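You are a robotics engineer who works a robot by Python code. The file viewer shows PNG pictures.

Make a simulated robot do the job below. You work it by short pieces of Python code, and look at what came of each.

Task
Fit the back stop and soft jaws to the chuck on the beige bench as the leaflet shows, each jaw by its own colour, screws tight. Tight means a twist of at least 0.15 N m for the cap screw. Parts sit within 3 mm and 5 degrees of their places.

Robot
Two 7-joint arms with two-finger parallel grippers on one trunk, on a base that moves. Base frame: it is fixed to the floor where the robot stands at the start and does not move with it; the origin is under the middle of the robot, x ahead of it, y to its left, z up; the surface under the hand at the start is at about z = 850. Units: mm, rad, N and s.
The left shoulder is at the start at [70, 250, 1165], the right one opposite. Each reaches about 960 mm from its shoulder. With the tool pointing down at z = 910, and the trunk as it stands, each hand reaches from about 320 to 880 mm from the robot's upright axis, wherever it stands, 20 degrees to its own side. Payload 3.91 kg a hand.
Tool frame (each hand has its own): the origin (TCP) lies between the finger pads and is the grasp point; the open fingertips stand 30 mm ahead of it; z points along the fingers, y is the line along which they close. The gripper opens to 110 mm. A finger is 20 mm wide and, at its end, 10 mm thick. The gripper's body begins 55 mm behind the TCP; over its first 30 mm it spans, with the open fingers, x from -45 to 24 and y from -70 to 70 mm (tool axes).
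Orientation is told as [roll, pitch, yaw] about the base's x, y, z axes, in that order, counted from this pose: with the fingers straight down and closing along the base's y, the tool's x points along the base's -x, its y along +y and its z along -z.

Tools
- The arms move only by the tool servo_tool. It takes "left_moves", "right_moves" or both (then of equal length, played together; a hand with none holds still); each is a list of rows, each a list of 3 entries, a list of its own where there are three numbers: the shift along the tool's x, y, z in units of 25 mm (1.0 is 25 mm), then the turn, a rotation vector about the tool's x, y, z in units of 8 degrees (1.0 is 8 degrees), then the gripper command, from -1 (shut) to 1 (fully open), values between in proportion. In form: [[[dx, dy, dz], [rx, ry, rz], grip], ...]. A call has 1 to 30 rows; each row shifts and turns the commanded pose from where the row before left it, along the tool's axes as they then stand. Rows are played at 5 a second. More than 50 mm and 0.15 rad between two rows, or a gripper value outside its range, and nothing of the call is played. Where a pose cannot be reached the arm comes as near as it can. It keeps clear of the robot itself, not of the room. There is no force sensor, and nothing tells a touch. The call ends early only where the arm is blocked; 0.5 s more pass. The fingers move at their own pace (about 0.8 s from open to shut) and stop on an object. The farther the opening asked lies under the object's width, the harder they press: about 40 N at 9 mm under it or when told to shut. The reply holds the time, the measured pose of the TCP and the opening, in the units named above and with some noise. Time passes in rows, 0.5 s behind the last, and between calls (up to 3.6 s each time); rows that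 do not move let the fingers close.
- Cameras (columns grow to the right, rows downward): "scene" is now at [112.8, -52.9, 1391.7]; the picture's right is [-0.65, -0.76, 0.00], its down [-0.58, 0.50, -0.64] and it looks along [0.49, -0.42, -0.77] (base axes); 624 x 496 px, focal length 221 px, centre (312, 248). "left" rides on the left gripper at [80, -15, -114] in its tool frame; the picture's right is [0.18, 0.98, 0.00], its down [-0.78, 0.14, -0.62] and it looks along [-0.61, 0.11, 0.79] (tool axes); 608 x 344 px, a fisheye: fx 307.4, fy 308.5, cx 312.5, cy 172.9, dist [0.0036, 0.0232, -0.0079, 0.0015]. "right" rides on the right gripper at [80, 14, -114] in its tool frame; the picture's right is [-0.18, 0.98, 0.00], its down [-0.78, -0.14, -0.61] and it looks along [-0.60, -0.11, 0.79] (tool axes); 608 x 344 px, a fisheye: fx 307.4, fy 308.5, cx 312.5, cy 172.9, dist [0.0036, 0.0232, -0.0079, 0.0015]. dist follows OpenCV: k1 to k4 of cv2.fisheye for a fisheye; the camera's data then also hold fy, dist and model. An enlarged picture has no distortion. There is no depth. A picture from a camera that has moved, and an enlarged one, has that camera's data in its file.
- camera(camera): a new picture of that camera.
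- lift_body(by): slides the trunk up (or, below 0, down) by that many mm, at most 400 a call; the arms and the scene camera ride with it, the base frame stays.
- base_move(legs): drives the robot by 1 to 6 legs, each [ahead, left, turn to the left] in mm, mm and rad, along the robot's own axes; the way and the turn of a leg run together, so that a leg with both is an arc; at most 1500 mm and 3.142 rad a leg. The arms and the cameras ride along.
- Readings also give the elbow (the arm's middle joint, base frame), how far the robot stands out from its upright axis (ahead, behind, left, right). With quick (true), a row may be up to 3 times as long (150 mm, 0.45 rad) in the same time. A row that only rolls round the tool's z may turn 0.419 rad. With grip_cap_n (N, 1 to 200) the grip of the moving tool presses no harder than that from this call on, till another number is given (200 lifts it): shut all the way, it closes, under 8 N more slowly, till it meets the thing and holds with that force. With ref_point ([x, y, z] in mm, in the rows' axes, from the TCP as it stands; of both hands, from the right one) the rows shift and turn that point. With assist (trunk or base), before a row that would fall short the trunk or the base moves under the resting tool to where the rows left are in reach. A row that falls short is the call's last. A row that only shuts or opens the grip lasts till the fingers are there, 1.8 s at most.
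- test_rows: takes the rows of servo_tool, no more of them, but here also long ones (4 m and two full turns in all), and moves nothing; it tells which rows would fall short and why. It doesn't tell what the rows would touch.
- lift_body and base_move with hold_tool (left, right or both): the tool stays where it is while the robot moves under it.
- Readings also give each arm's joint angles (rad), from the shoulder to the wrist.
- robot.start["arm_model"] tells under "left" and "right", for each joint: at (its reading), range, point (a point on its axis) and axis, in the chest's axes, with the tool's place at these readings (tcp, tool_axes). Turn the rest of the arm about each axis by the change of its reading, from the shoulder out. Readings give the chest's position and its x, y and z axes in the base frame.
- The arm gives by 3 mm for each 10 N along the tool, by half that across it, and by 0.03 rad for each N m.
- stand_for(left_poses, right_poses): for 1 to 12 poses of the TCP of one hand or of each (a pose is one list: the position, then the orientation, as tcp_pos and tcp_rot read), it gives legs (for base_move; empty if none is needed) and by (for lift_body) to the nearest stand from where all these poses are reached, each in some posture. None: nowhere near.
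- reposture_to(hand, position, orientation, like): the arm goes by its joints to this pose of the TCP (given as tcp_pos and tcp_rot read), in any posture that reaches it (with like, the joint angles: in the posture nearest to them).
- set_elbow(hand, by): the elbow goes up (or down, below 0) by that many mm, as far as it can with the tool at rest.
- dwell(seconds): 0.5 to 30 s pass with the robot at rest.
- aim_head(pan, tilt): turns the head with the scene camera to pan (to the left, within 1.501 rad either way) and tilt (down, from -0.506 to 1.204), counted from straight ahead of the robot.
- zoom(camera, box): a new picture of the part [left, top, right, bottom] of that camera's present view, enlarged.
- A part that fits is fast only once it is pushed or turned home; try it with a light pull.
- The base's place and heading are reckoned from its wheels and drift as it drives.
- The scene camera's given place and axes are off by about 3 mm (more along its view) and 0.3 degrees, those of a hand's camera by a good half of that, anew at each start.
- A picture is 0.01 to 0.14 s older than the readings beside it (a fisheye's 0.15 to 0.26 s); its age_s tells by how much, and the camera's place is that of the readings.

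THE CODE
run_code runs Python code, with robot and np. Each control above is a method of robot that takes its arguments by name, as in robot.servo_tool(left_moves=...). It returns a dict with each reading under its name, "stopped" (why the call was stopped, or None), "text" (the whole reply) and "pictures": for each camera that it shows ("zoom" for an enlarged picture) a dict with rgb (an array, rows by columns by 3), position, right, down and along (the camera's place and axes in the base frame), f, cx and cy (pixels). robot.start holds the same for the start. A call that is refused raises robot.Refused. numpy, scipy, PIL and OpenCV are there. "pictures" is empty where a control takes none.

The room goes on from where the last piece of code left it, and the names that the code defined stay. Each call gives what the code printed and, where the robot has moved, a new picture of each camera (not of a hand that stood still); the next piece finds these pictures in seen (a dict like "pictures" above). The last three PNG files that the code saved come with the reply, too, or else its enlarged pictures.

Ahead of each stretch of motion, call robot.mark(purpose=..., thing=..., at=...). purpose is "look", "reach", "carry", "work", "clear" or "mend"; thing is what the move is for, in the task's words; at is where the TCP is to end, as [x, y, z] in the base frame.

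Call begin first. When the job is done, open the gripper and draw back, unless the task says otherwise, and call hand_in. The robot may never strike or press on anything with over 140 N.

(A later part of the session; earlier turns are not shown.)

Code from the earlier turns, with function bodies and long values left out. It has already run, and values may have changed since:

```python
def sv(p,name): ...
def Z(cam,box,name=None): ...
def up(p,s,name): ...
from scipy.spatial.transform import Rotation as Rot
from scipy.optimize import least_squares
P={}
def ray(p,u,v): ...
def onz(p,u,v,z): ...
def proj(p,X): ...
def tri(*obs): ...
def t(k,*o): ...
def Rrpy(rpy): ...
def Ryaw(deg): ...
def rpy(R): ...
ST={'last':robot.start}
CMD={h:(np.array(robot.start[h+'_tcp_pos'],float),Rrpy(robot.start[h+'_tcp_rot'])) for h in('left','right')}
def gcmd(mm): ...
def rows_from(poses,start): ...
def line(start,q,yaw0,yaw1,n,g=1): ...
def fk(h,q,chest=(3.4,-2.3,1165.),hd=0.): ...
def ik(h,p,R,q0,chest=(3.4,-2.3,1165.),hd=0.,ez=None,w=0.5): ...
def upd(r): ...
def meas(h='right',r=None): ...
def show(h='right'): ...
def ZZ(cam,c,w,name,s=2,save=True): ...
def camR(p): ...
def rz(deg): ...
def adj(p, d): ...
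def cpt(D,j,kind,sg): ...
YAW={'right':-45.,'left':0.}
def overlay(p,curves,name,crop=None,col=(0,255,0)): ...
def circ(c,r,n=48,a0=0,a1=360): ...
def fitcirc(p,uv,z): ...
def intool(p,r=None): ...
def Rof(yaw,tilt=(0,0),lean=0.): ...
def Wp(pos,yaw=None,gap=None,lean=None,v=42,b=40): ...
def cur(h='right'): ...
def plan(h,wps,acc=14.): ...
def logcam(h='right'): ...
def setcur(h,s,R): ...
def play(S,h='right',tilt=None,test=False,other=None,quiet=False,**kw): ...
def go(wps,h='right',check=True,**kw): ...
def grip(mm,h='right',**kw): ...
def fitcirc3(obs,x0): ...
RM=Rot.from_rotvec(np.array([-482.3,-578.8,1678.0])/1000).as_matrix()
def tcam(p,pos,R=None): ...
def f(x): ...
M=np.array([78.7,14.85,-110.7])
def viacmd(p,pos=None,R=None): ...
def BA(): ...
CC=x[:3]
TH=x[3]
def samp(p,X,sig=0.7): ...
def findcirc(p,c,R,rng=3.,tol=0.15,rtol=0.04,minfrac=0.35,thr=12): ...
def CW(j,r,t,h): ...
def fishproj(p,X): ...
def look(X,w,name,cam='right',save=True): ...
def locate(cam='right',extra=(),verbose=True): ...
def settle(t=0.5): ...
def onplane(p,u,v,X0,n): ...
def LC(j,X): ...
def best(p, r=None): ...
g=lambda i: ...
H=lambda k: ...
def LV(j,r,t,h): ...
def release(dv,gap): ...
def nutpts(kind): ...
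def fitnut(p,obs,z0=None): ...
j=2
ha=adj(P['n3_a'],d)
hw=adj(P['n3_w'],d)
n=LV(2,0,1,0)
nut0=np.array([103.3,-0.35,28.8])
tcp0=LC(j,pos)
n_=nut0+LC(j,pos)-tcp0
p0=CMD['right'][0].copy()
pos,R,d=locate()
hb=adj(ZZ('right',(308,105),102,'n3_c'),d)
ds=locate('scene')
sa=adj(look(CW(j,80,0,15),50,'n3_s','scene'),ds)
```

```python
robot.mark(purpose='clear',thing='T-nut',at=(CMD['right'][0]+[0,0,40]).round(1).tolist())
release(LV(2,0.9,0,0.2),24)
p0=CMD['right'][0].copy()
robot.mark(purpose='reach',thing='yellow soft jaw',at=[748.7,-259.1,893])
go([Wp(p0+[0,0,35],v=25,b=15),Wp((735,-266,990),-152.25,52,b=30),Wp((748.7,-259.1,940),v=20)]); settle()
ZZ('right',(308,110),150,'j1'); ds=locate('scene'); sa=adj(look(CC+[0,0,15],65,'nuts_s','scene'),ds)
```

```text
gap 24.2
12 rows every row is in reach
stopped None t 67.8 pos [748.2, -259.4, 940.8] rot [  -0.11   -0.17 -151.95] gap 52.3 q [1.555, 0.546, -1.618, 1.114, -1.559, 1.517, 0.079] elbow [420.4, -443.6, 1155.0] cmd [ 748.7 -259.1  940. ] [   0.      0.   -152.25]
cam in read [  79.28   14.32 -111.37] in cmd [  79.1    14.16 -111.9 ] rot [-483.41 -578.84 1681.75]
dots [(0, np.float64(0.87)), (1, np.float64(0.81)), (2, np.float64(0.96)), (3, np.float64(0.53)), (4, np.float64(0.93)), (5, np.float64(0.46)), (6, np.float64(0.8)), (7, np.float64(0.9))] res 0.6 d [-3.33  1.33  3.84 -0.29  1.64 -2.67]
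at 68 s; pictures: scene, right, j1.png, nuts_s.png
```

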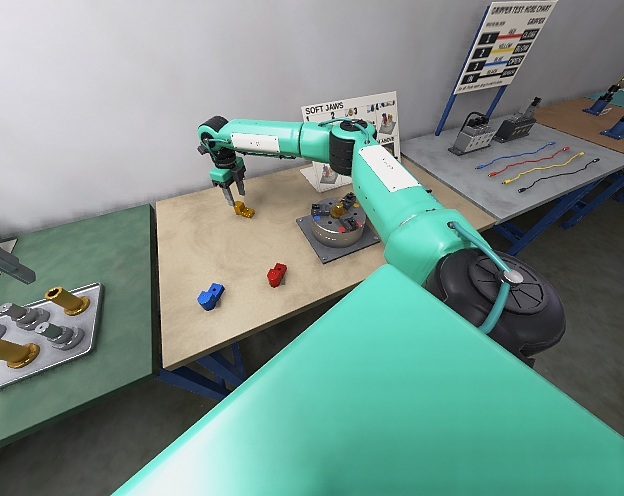

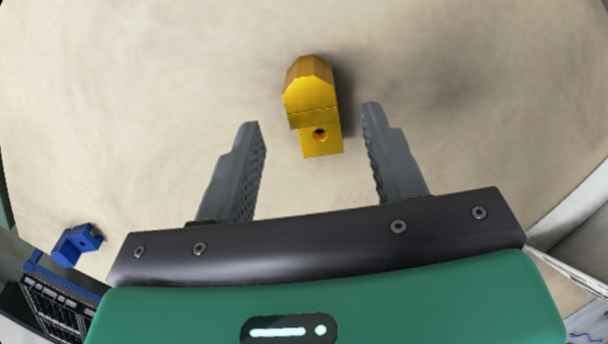

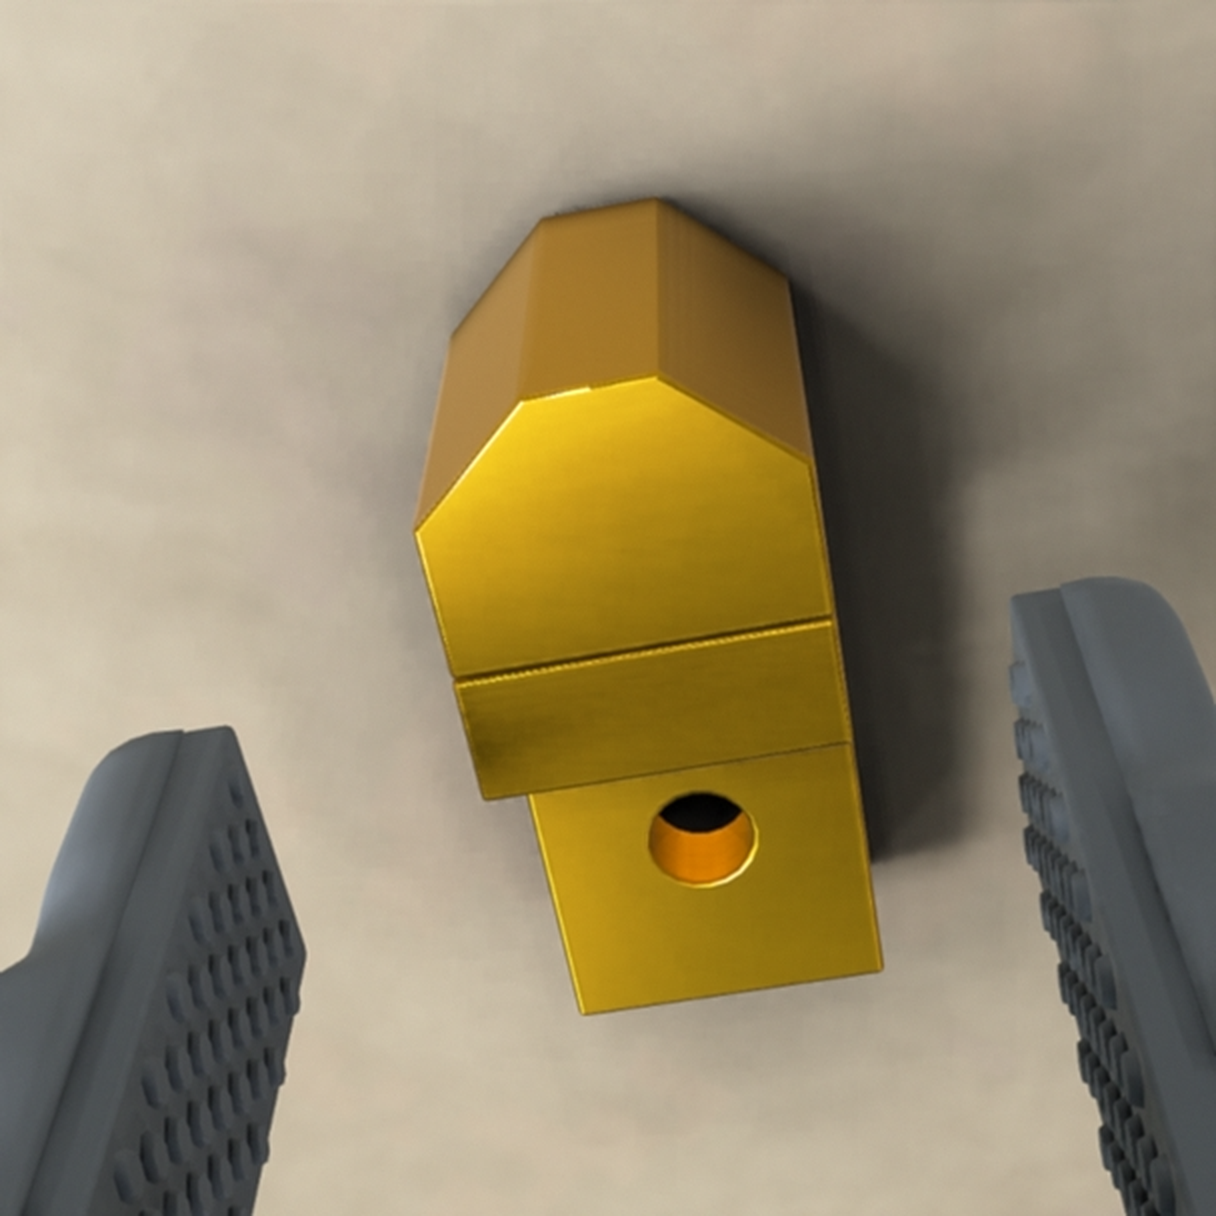

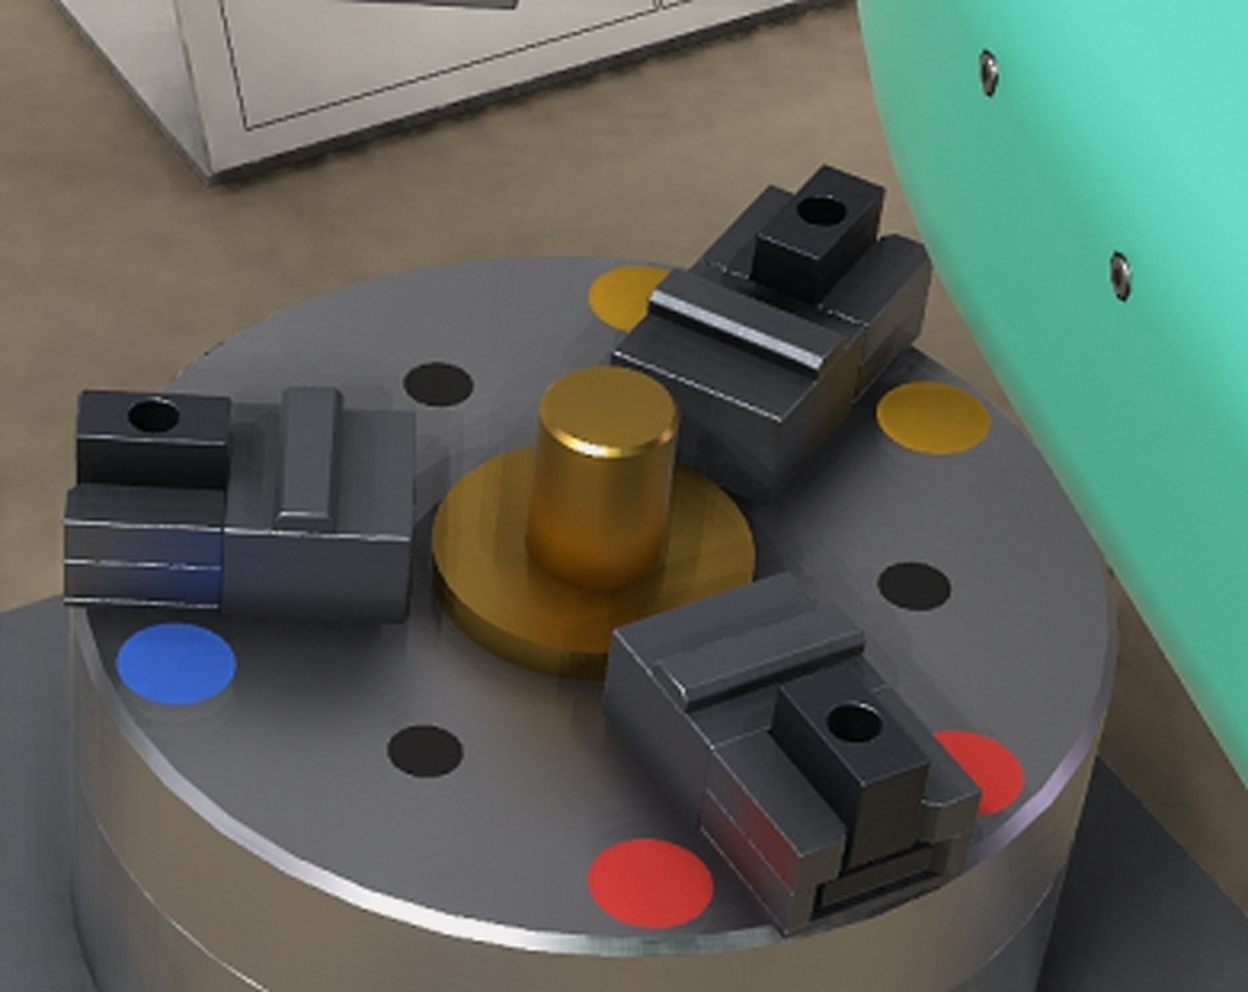

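```python
for jj,uv in [(1,(821,210)),(2,(153,415)),(0,(854,722))]: print(jj,LC(jj,onz(sa,*uv,CC[2]+25.5)))
JD=dict(w=14.65,xo=18.0,hl=19.7,xs=-19.3,ht=41.5,xm=-30.2,xe=-42.2,xn=-51.3,wn=4.8)
def jp(k,D=None):
    D=D or JD
    if k=='h': return np.array([0,0,D['hl']])
    sg={'+':1,'-':-1}[k[-1]]
    x_,y_,z_={'o':(D['xo'],D['w'],D['hl']),'ob':(D['xo'],D['w'],0),'s':(D['xs'],D['w'],D['ht']),'sl':(D['xs'],D['w'],D['hl']),'m':(D['xm'],D['w'],D['ht']),'e':(D['xe'],D['w'],D['ht']),'eb':(D['xe'],D['w'],0),'n':(D['xn'],D['wn'],D['ht']),'nb':(D['xn'],D['wn'],0)}[k[:-1]]
    return np.array([x_,sg*y_,z_])
RIN=np.diag([-1.,1,-1]); ROUT=np.diag([1.,-1,-1])   # jaw axes in tool axes: camera at the nose side / at the outer side
def fitjaw(p,obs,R0_,x0,sig=(8,8,100)):
    q=tcam(p,M)
    def f(x):
        R=Rot.from_rotvec(x[3:]/1000).as_matrix()@R0_
        return np.r_[np.concatenate([proj(q,x[:3]+R@jp(k))-uv for k,uv in obs.items()])/2,x[3:]/np.array(sig)]
    s=least_squares(f,np.r_[x0,0,0,0]); print('jaw origin in tool',s.x,'res',np.round(s.fun*2,1)); return s.x
o1={'h':(704,839),'o-':(581,1016),'o+':(885,970),'s-':(483,800),'s+':(851,741),'m-':(454,681),'m+':(832,616),'e-':(415,532),'e+':(811,461),'n-':(521,402),'n+':(658,376),'nb-':(542,217),'nb+':(659,197),'eb-':(451,336),'eb+':(789,280)}
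J1=fitjaw(P['j1'],o1,RIN,[-30,0,89])
```

```text
1 [73.17  0.83 25.5 ]
2 [71.88 -1.36 25.5 ]
0 [70.97  1.   25.5 ]
jaw origin in tool [-28.94   0.45  90.27  -2.78   3.45  -0.62] res [-2.2 -2.7  3.  -0.1 -2.1  2.   3.3  1.6 -1.1  3.   1.  -0.6 -0.1  2.3  2.7  4.  -0.5  7.2  0.7 -8.2 -3.3 -6.   2.  -2.4 -4.3 -3.1  5.1  3.7 -4.2
 -0.2 -0.7  0.9 -0. ]
at 68 s; pictures: none, as the robot has not moved
```

```python
keys=list(JD); q=tcam(P['j1'],M)
pb,Rb=np.array([513.69,-245.21,921.1]),Rof(-177); qb=tcam(P['n2_blue'],pb+Rb@M,Rb@RM)
ob={'h':(747,496),'o+':(648,321),'o-':(945,489),'ob+':(788,230),'ob-':(1062,393),'s+':(364,643),'s-':(685,789),'m+':(340,695),'m-':(654,836),'e+':(313,750),'e-':(626,885),'sl+':(549,514),'sl-':(835,656)}
qr=tcam(P['n1_red'],ST['n1pose'][0]+ST['n1pose'][1]@M,ST['n1pose'][1]@RM)
orr={'h':(866,640),'o+':(1014,581),'o-':(1047,770),'ob+':(1117,505),'s+':(466,579),'s-':(555,796),'m+':(341,546),'m-':(438,769),'e+':(195,511),'eb+':(557,348),'n+':(133,568),'n-':(173,643),'sl+':(650,485),'sl-':(716,688)}
def f(x):
    D=dict(zip(keys,x[:9])); r=[]
    for i,(q_,o,R_) in enumerate([(q,o1,RIN),(qb,ob,rz(-53.6)),(qr,orr,rz(-58.2))]):
        y=x[9+6*i:15+6*i]; R=Rot.from_rotvec(y[3:]/1000).as_matrix()@R_
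        r+=[np.concatenate([proj(q_,y[:3]+R@jp(k,D))-uv for k,uv in o.items()])/2,y[3:]/np.array([5,5,50]),[(y[2]-(89.7 if i==0 else 850.9))/0.8]]
    return np.concatenate(r)
s=least_squares(f,np.r_[list(JD.values()),-29,0,90,0,0,0,499,-45,851,0,0,0,443,-214,851,0,0,0],loss='soft_l1')
JD=dict(zip(keys,s.x[:9])); print({k:round(float(v),2) for k,v in JD.items()},s.x[9:].reshape(3,6),np.abs(s.fun).max()*2)
JB,JR=s.x[15:21],s.x[21:27]; J1=s.x[9:15]
G=CMD['right'][0]+CMD['right'][1]@np.array([J1[0]+30,J1[1],J1[2]-42])
go([Wp(G+[0,0,15],YAW['right']-np.degrees(J1[5]/1000),44,v=16,b=5),Wp(G,v=10)]); grip(0); settle()
ZZ('right',(308,110),150,'j1_g')
```

```text
{'w': 14.68, 'xo': 17.67, 'hl': 19.5, 'xs': -19.54, 'ht': 41.53, 'xm': -30.42, 'xe': -42.56, 'xn': -50.93, 'wn': 4.93} [[ -28.69    0.5    89.35   -1.98    1.54   -0.91]
 [ 499.93  -46.46  850.08   -5.06    0.22  -16.23]
 [ 444.33 -214.84  851.12   -0.36    2.26   -2.31]] 4.97349913632047
5 rows every row is in reach
stopped None t 69.7 pos [750.3, -260.4, 890.9] rot [  -0.11   -0.29 -152.06] gap 44.2 q [1.492, 0.532, -1.632, 1.086, -1.583, 1.452, 0.068] elbow [423.0, -435.8, 1130.0] cmd [ 750.1  -258.93  892.65] [   0.     0.  -152.2]
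cam in read [  80.11   13.69 -114.03] in cmd [  80.21   15.12 -111.85] rot [-482.49 -579.14 1678.27]
stopped None t 70.8 pos [749.0, -259.5, 893.2] rot [  -0.06    0.11 -152.06] gap 29.7 q [1.492, 0.538, -1.63, 1.093, -1.587, 1.447, 0.072] elbow [421.3, -438.5, 1133.6] cmd [ 750.1  -258.93  892.65] [   0.     0.  -152.2]
cam in read [  80.89   16.18 -112.25] in cmd [  79.47   16.09 -112.95] rot [-481.01 -579.88 1679.5 ]
at 71 s; pictures: scene, right, j1_g.png
```

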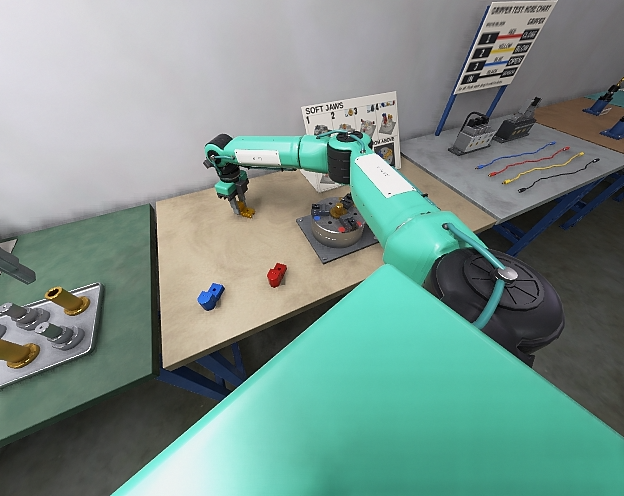

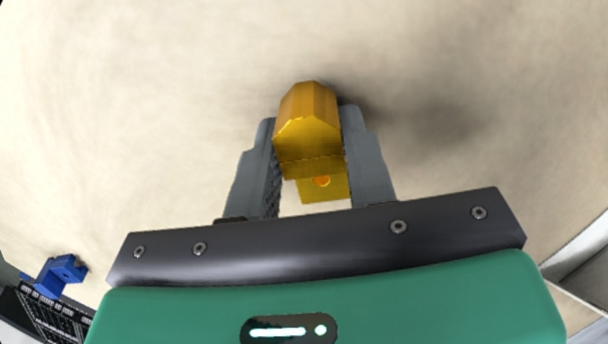

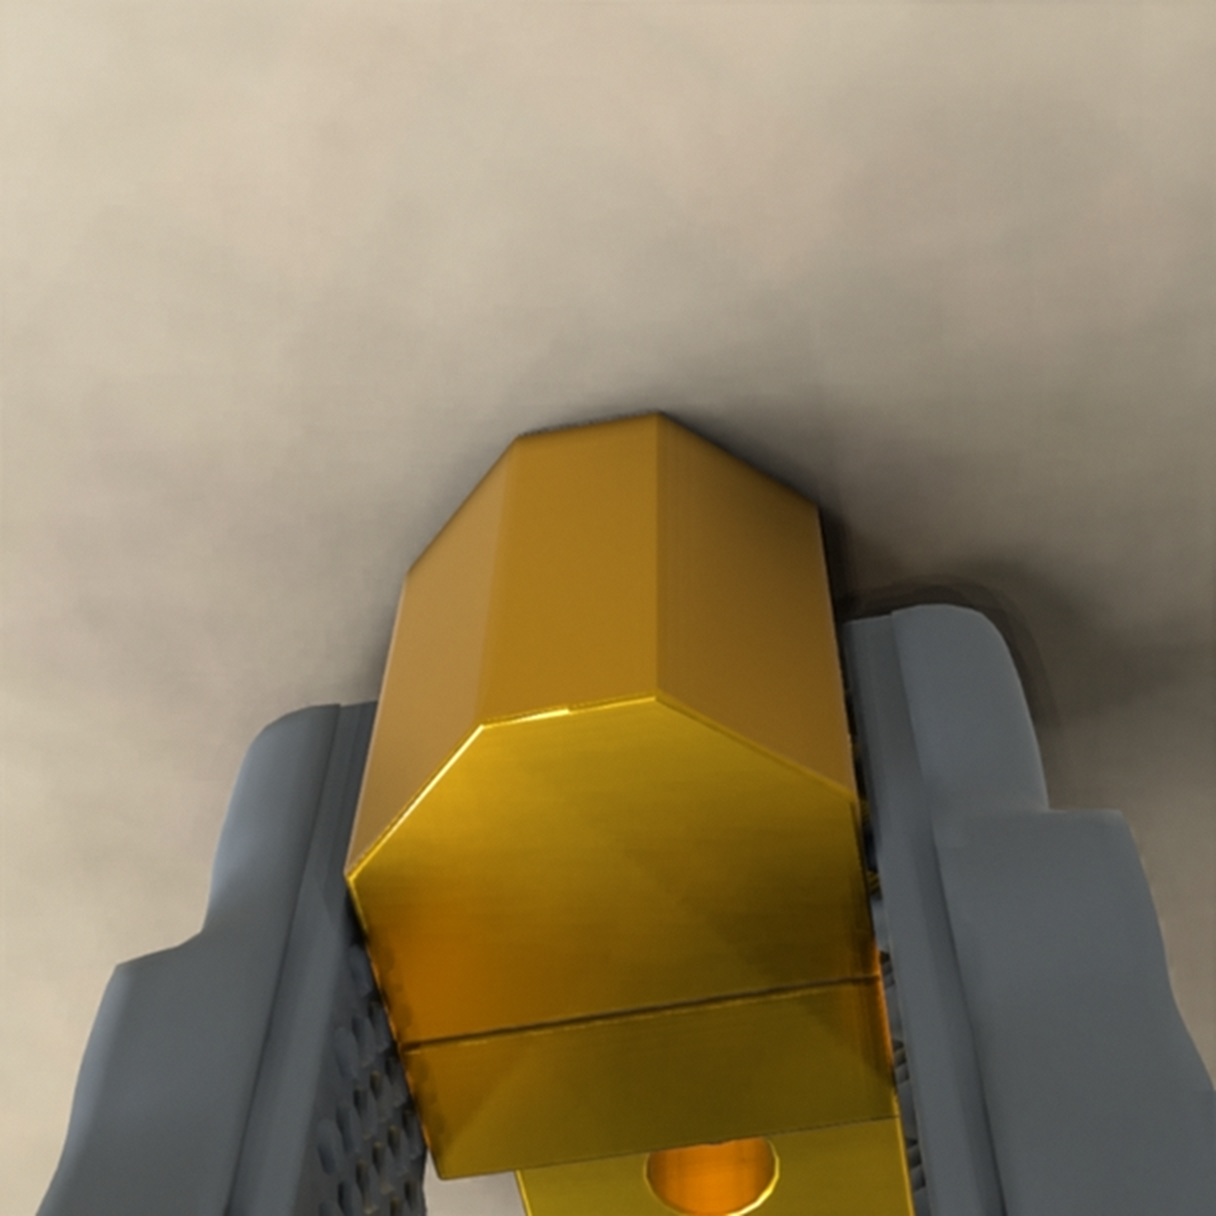

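```python
j=1; yw=TH-240; p0=CMD['right'][0].copy(); A=CW(j,41.7,0,74)
robot.mark(purpose='carry',thing='yellow soft jaw',at=CW(j,41.7,0,59.8).round(1).tolist())
go([Wp(p0+[0,0,45],v=25,b=25),Wp((640,-350,1025),-125),Wp(CW(j,41.7,0,100),yw,b=22),Wp(A,v=12)]); settle()
pos,R,d=locate(); ha=ZZ('right',(308,130),160,'j1_a'); ds=locate('scene'); sa=adj(look(CW(j,55,0,35),50,'j1_s','scene'),ds)
```

```text
15 rows every row is in reach
stopped None t 74.8 pos [465.0, -496.7, 1006.3] rot [ -0.17  -0.11 -75.34] gap 29.7 q [1.648, 1.48, -1.541, 1.955, -1.527, 1.669, -1.351] elbow [128.3, -647.7, 1161.3] cmd [ 465.55 -496.83 1006.96] [  0.     0.   -75.13]
cam in read [  78.7    15.24 -111.9 ] in cmd [  79.14   15.37 -111.04] rot [-483.05 -579.09 1677.18]
dots [(0, np.float64(1.0)), (1, np.float64(1.0)), (3, np.float64(0.72)), (5, np.float64(0.47)), (8, np.float64(0.68))] res 0.6 d [ 1.12  0.09 -0.17  0.07 -0.98 -1.  ]
true tcp [ 465.42 -496.63 1007.04] minus cmd [-0.13  0.2   0.08] minus read [-0.08  0.27  0.94] rot err mrad [-2.8   1.65 -4.56]
dots [(0, np.float64(0.86)), (1, np.float64(0.83)), (2, np.float64(0.9)), (3, np.float64(0.49)), (4, np.float64(0.96)), (6, np.float64(0.83)), (7, np.float64(0.9))] res 0.7 d [-3.24  0.97  3.61 -0.    1.48 -2.54]
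at 75 s; pictures: scene, right, j1_a.png, j1_s.png
```

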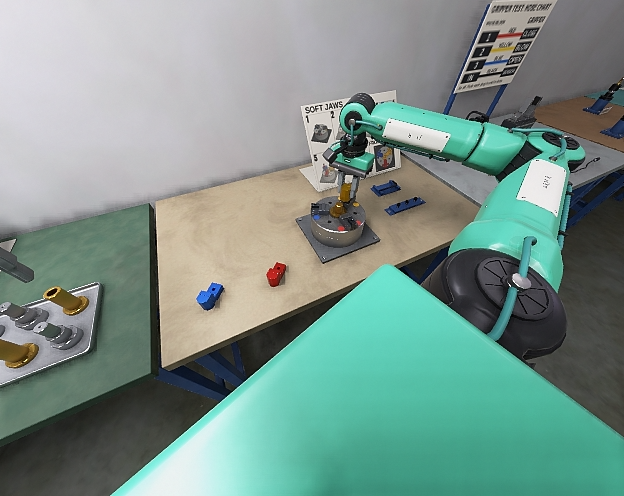

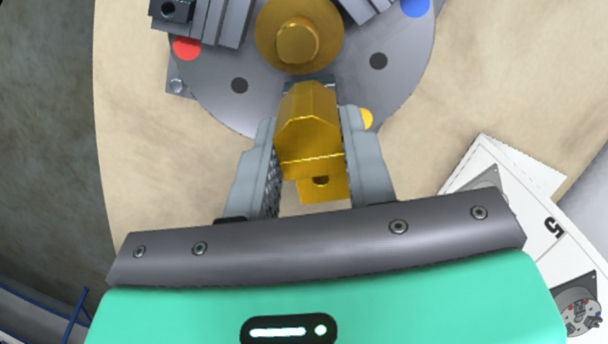

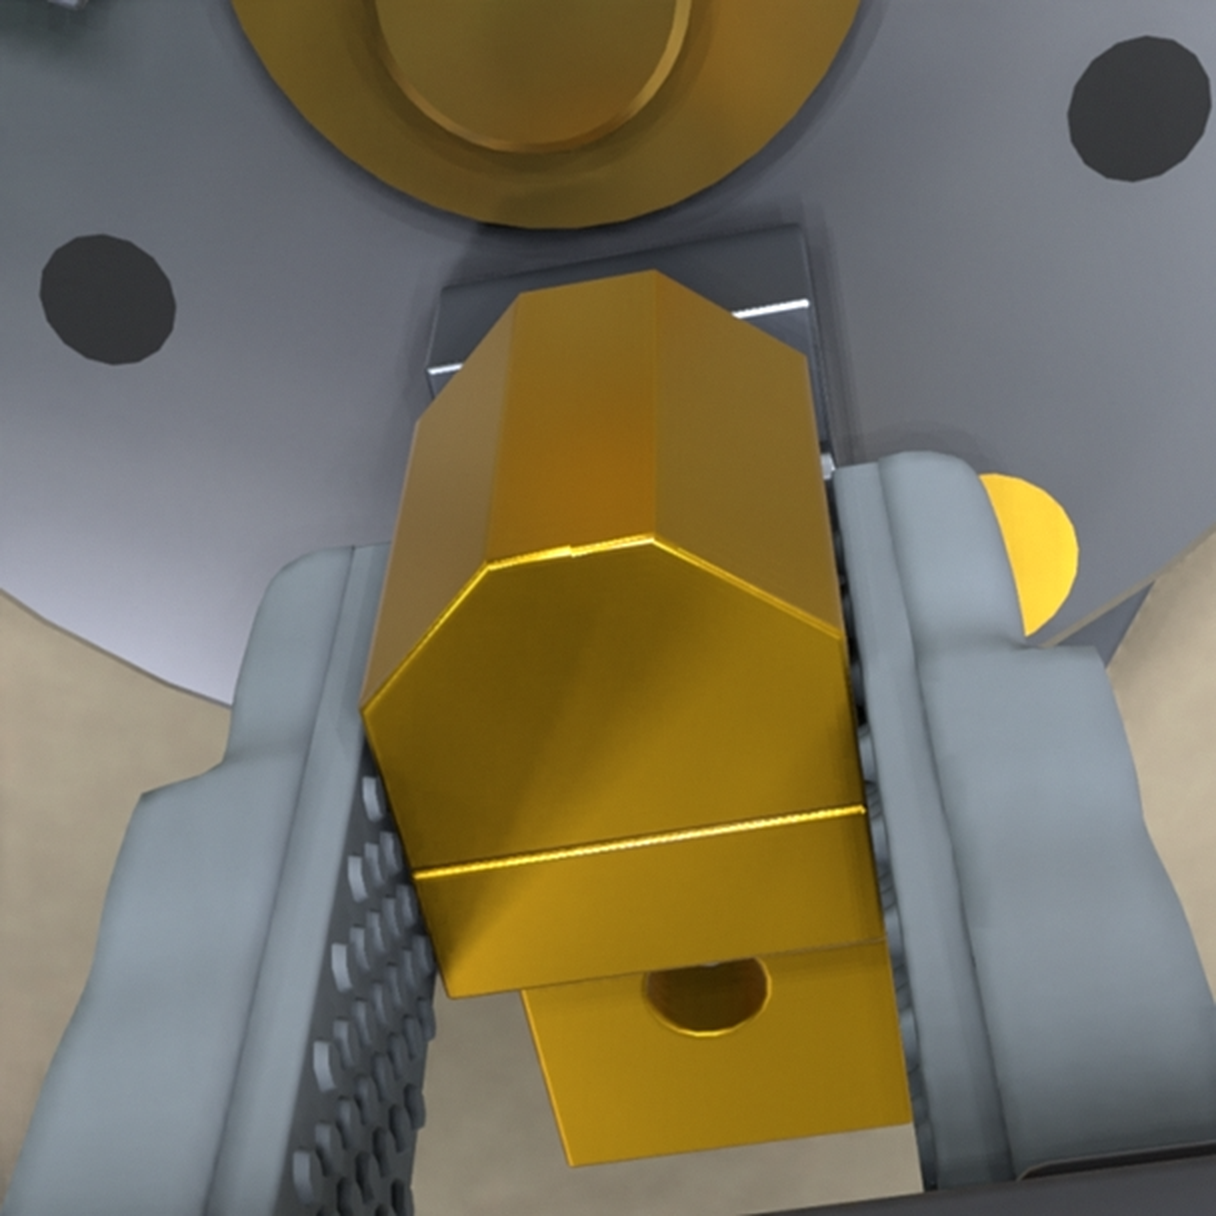

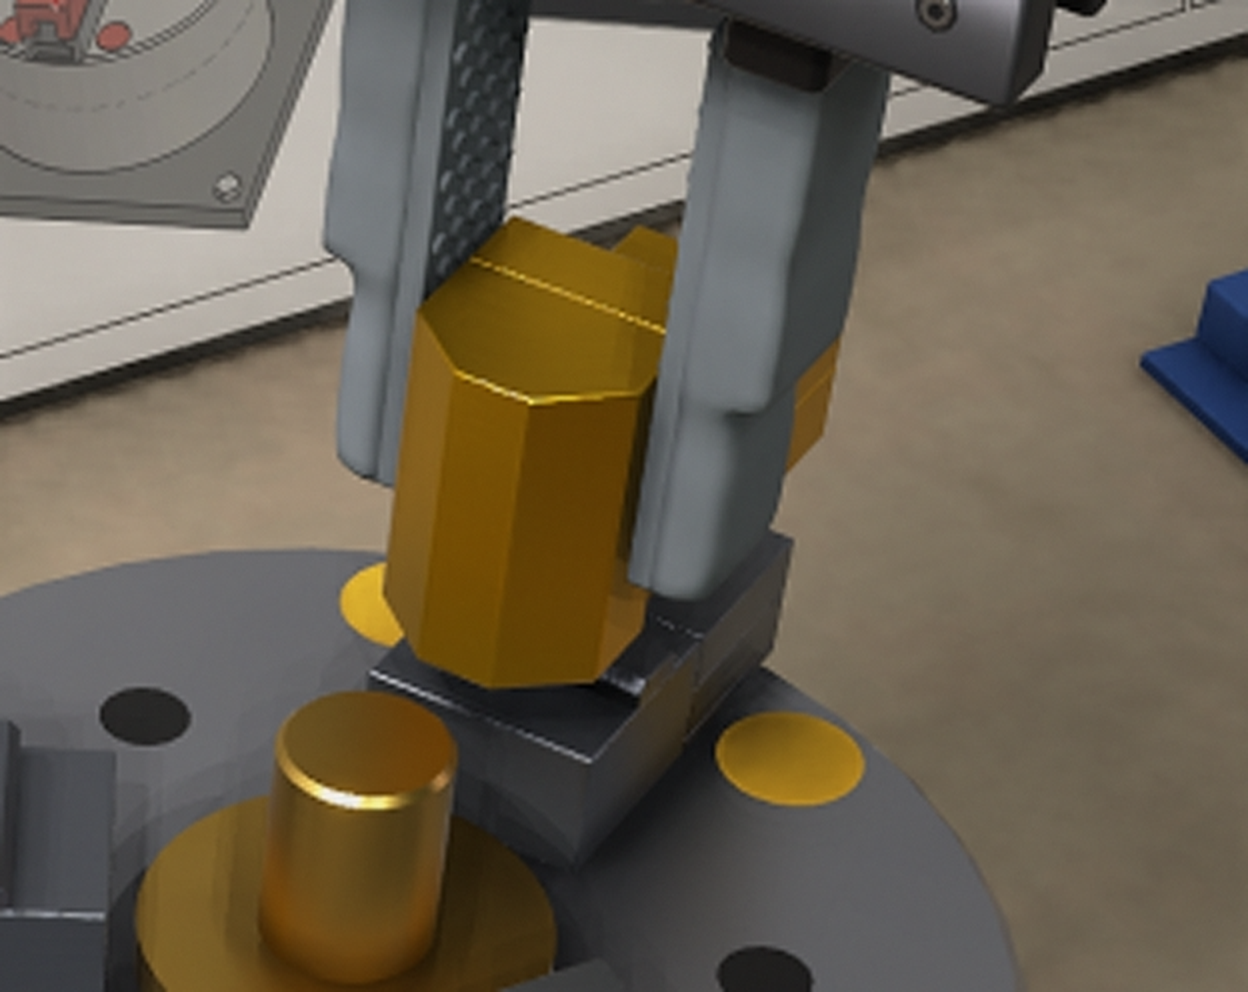

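```python
def fitjawW(j,views,x0=(71.7,0,32)):
    def f(x):
        R=Rot.from_rotvec(x[3:]/1000).as_matrix(); r=[]
        for p,o,sg in views: r+=[np.concatenate([proj(p,CW(j,*(x[:3]+R@jp(k))))-uv for k,uv in o.items()])/sg]
        return np.r_[np.concatenate(r),x[3:]/np.array([15,15,50])]
    s=least_squares(f,np.r_[x0,0,0,0],loss='soft_l1'); x=s.x; R=Rot.from_rotvec(x[3:]/1000).as_matrix()
    print('jaw origin (r,t,h)',x[:3],'rot mrad',x[3:],'groove centre',x[:3]+R@[-24.9,0,0],'max res',np.abs(s.fun).max().round(1)); return x
ha=adj(P['j1_a'],d)
oh={'h':(707,988),'o-':(569,1167),'o+':(911,1123),'s-':(449,998),'s+':(886,938),'m-':(414,873),'m+':(865,806),'e-':(362,712),'e+':(841,637),'n-':(487,566),'n+':(654,537),'nb-':(521,293),'nb+':(655,269),'eb-':(416,423),'eb+':(807,357)}
os_={'n+':(456,373),'n-':(531,403),'e+':(419,308),'e-':(637,395),'s+':(514,216),'nb-':(492,688),'nb+':(419,657),'eb-':(597,682),'eb+':(384,592),'o+':(638,225)}
X=fitjawW(1,[(ha,oh,2)]);X=fitjawW(1,[(ha,oh,2),(sa,os_,2)])
print([LC(1,onz(ha,*uv,CC[2]+17.6)) for uv in[(429,372),(808,302)]],[LC(1,onz(sa,*uv,CC[2]+17.6)) for uv in[(370,675),(591,760)]])
hr=adj(look(CW(0,65,0,22),102,'j1_rednut'),d); o=findcirc(hr,CW(0,71.8,0,26.2),4.3,rng=2,rtol=.1); print(o and (LC(0,o[0]),o[1:]))
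```

```text
jaw origin (r,t,h) [71.24 -0.16 31.54] rot mrad [-0.56 -5.12 -4.53] groove centre [46.34 -0.05 31.42] max res 2.1
jaw origin (r,t,h) [72.08 -0.32 30.35] rot mrad [-0.23 -7.81 -3.7 ] groove centre [47.19 -0.23 30.15] max res 3.1
[array([ 30.48, -15.51,  17.6 ]), array([30.26, 15.63, 17.6 ])] [array([29.05, 14.93, 17.6 ]), array([ 30.04, -15.97,  17.6 ])]
(array([71.83,  0.13, 26.2 ]), (np.float64(4.270073922727023), np.float64(0.9111111111111111)))
at 75 s; pictures: j1_rednut.png
```

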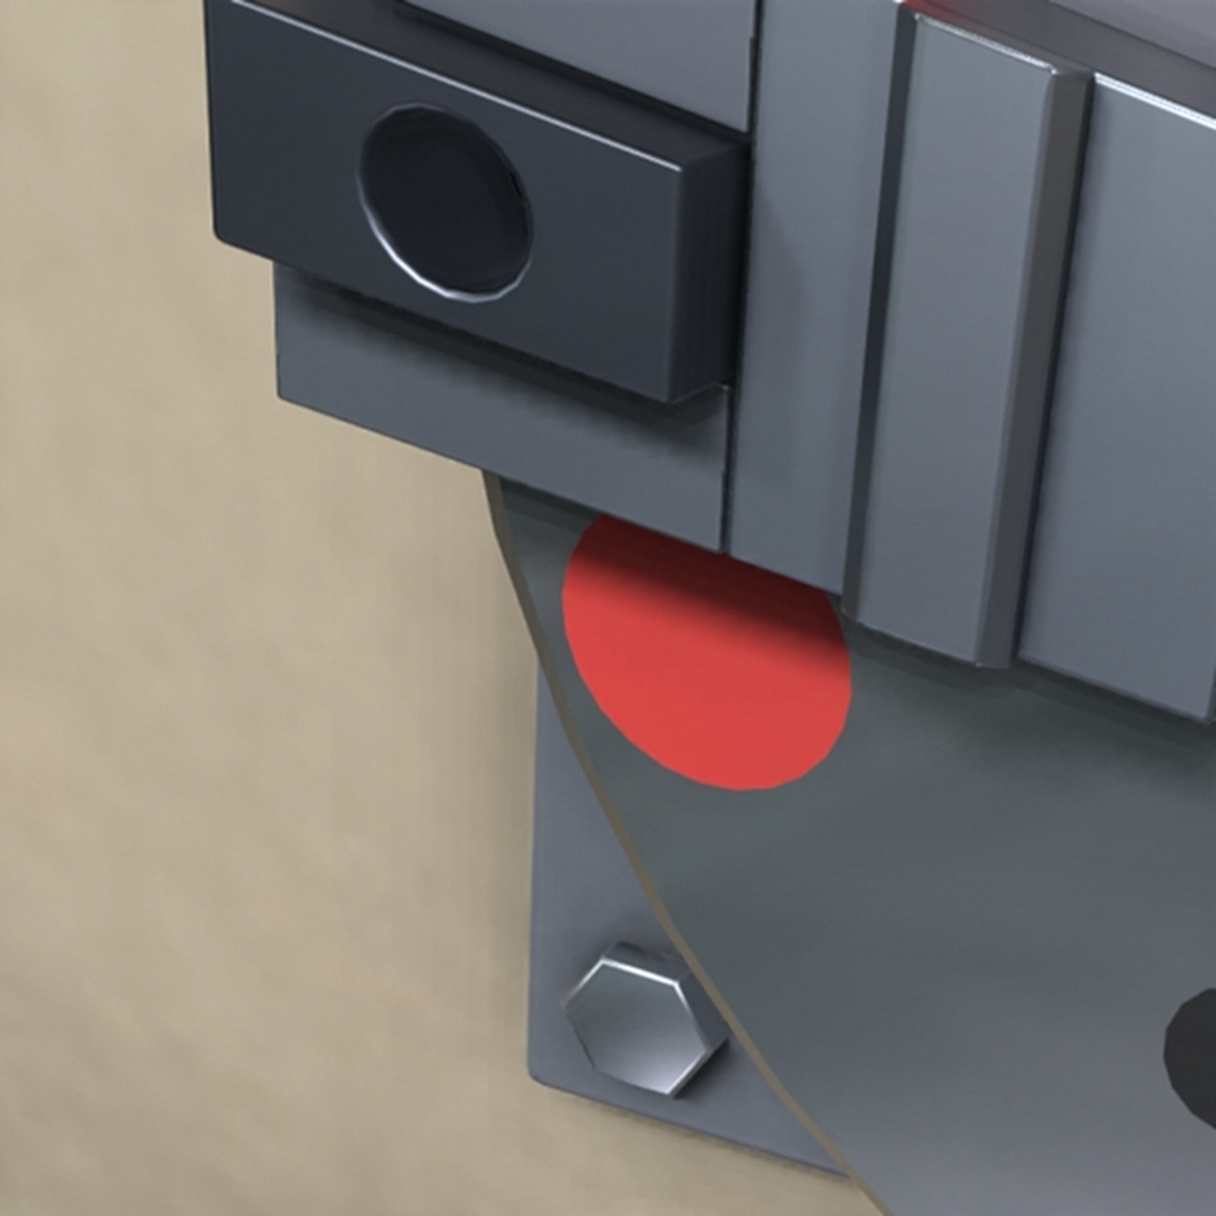

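```python
p0=CMD['right'][0].copy(); tcp0=LC(j,pos); jaw0=np.array([71.6,-0.2,31.0])
go([Wp(p0+LV(j,.25,.45,-3),YAW['right']+0.23,v=4,b=1),Wp(p0+LV(j,.25,.45,-15.7),v=4)]); settle()
pos,R,d=locate(); print('jaw now',jaw0+LC(j,pos)-tcp0); ha=adj(ZZ('right',(308,130),160,'j1_b'),d); fitjawW(1,[(ha,oh,2)],(71.7,0,18)); ds=locate('scene'); sa=adj(look(CW(j,55,0,35),50,'j1_s','scene'),ds)
```

```text
4 rows every row is in reach
stopped None t 76.3 pos [465.1, -497.7, 993.6] rot [ -0.29   0.06 -74.71] gap 29.7 q [1.621, 1.482, -1.552, 1.951, -1.541, 1.635, -1.365] elbow [126.0, -648.6, 1159.9] cmd [ 466.05 -496.96  991.26] [  0.    0.  -74.9]
cam in read [  81.21   15.28 -112.6 ] in cmd [  80.68   14.47 -114.94] rot [-485.74 -576.64 1681.41]
dots [(0, np.float64(1.0)), (1, np.float64(1.0)), (3, np.float64(0.7)), (8, np.float64(0.71))] res 0.5 d [ 0.28 -1.56 -0.96 -0.83 -0.06 -0.23]
true tcp [ 465.49 -496.78  994.58] minus cmd [-0.56  0.18  3.32] minus read [0.39 1.02 0.98] rot err mrad [-0.63  1.14  0.91]
jaw now [71.77 -0.17 18.54]
jaw origin (r,t,h) [71.34  0.18 19.02] rot mrad [ 0.43 -3.2   4.94] groove centre [46.44  0.06 18.94] max res 2.1
dots [(0, np.float64(0.93)), (1, np.float64(0.8)), (2, np.float64(0.89)), (3, np.float64(0.54)), (4, np.float64(0.98)), (6, np.float64(0.84)), (7, np.float64(0.96))] res 0.6 d [-3.07  0.97  4.67  0.52  2.53 -2.72]
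at 77 s; pictures: scene, right, j1_b.png, j1_s.png
```

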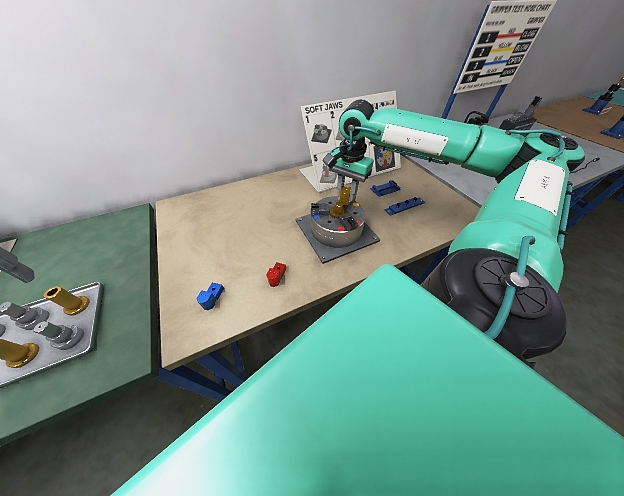

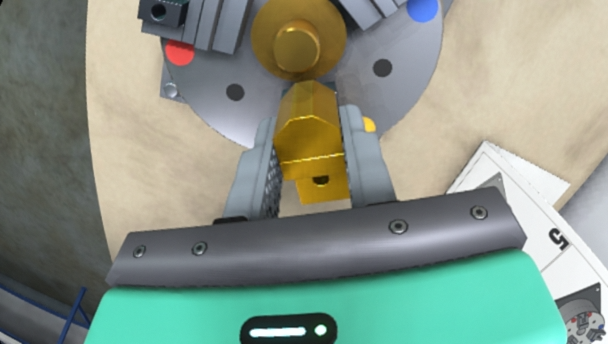

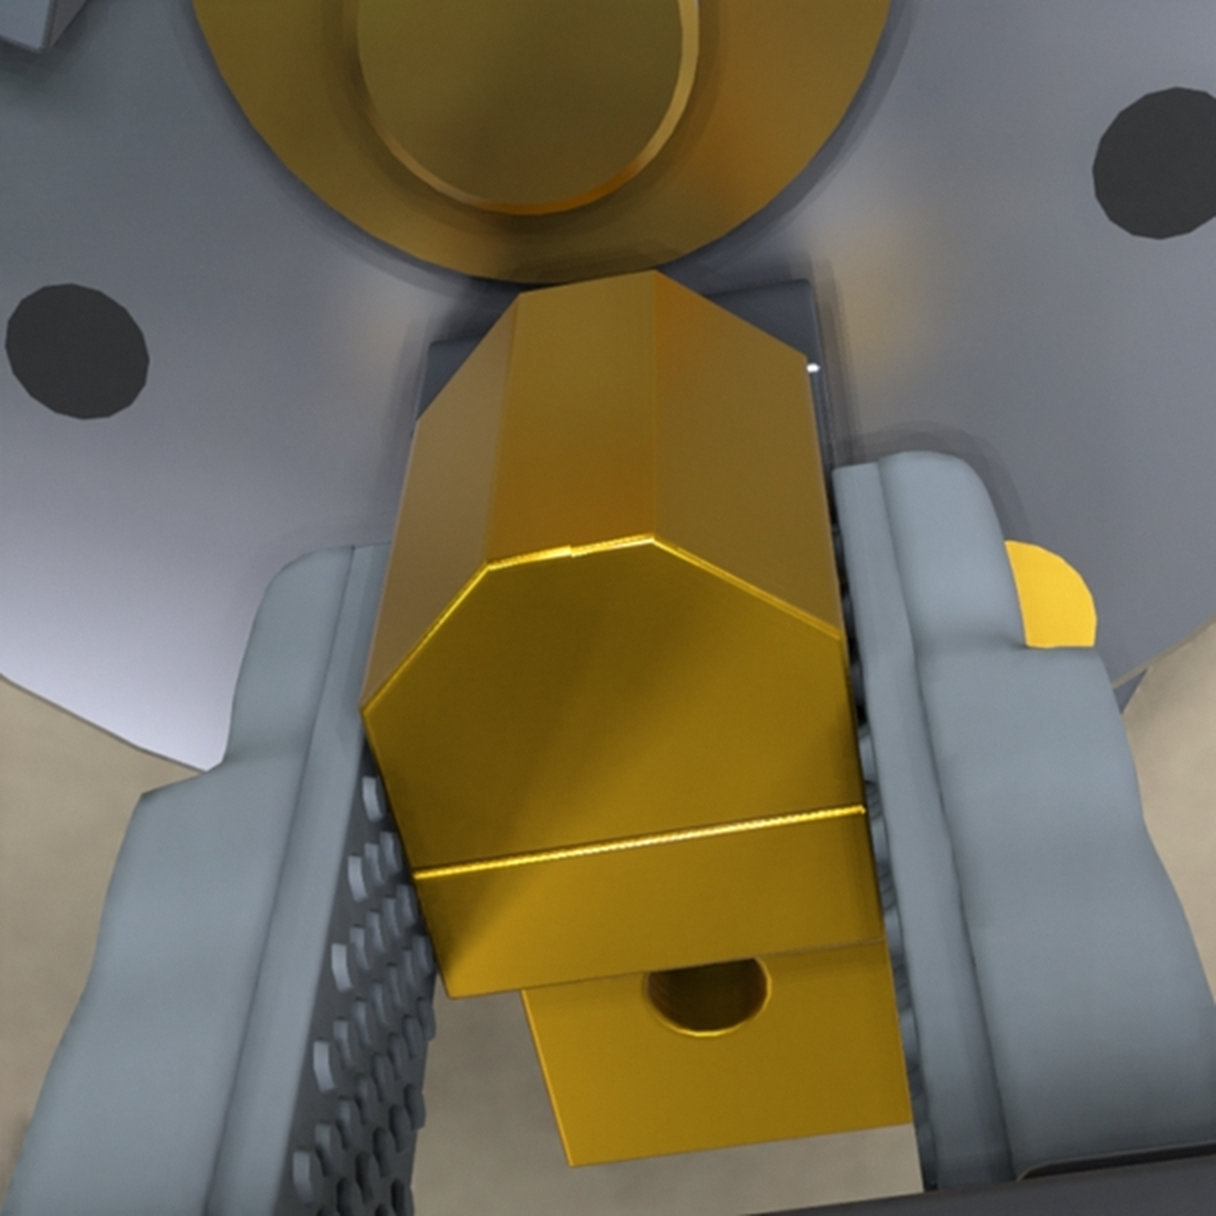

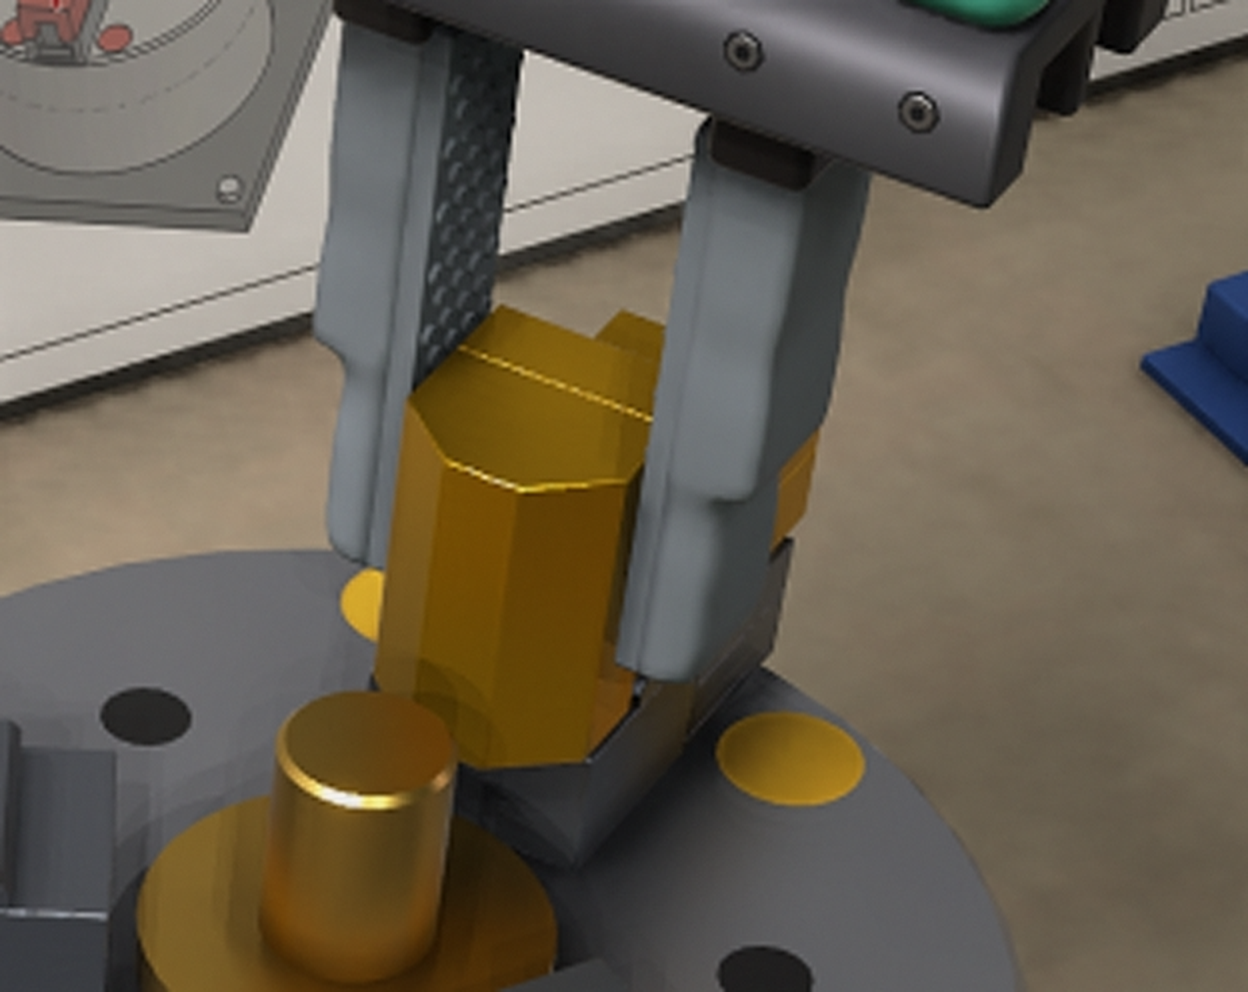

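```python
robot.mark(purpose='clear',thing='yellow soft jaw',at=(CMD['right'][0]+[0,0,45]).round(1).tolist())
release([0,0,2.4],46)
p0=CMD['right'][0].copy()
robot.mark(purpose='reach',thing='red soft jaw',at=[428.3,-189.1,893])
go([Wp(p0+[0,0,52],v=25,b=15),Wp((436,-240,1020),-58.3,52,b=40),Wp((428.3,-189.1,975),b=20),Wp((428.3,-189.1,940),v=18)]); settle()
ZZ('right',(308,110),150,'j2'); ds=locate('scene'); sa=adj(look(CW(1,55,0,35),50,'j1_s2','scene'),ds)
```

```text
gap 45.9
13 rows every row is in reach
stopped None t 80.8 pos [429.1, -189.2, 939.6] rot [ -0.17  -0.06 -58.38] gap 52.2 q [1.511, 0.89, -1.618, 2.269, -1.662, 1.524, -0.74] elbow [335.9, -548.3, 1152.0] cmd [ 428.3 -189.1  940. ] [  0.    0.  -58.3]
cam in read [  79.38   15.13 -112.53] in cmd [  78.96   16.21 -112.  ] rot [-481.4  -576.89 1680.2 ]
dots [(0, np.float64(0.86)), (1, np.float64(0.88)), (2, np.float64(0.9)), (3, np.float64(0.5)), (4, np.float64(0.93)), (6, np.float64(0.87)), (7, np.float64(0.86))] res 0.4 d [-3.27  1.54  3.23 -0.8   1.32 -2.91]
at 81 s; pictures: scene, right, j2.png, j1_s2.png
```

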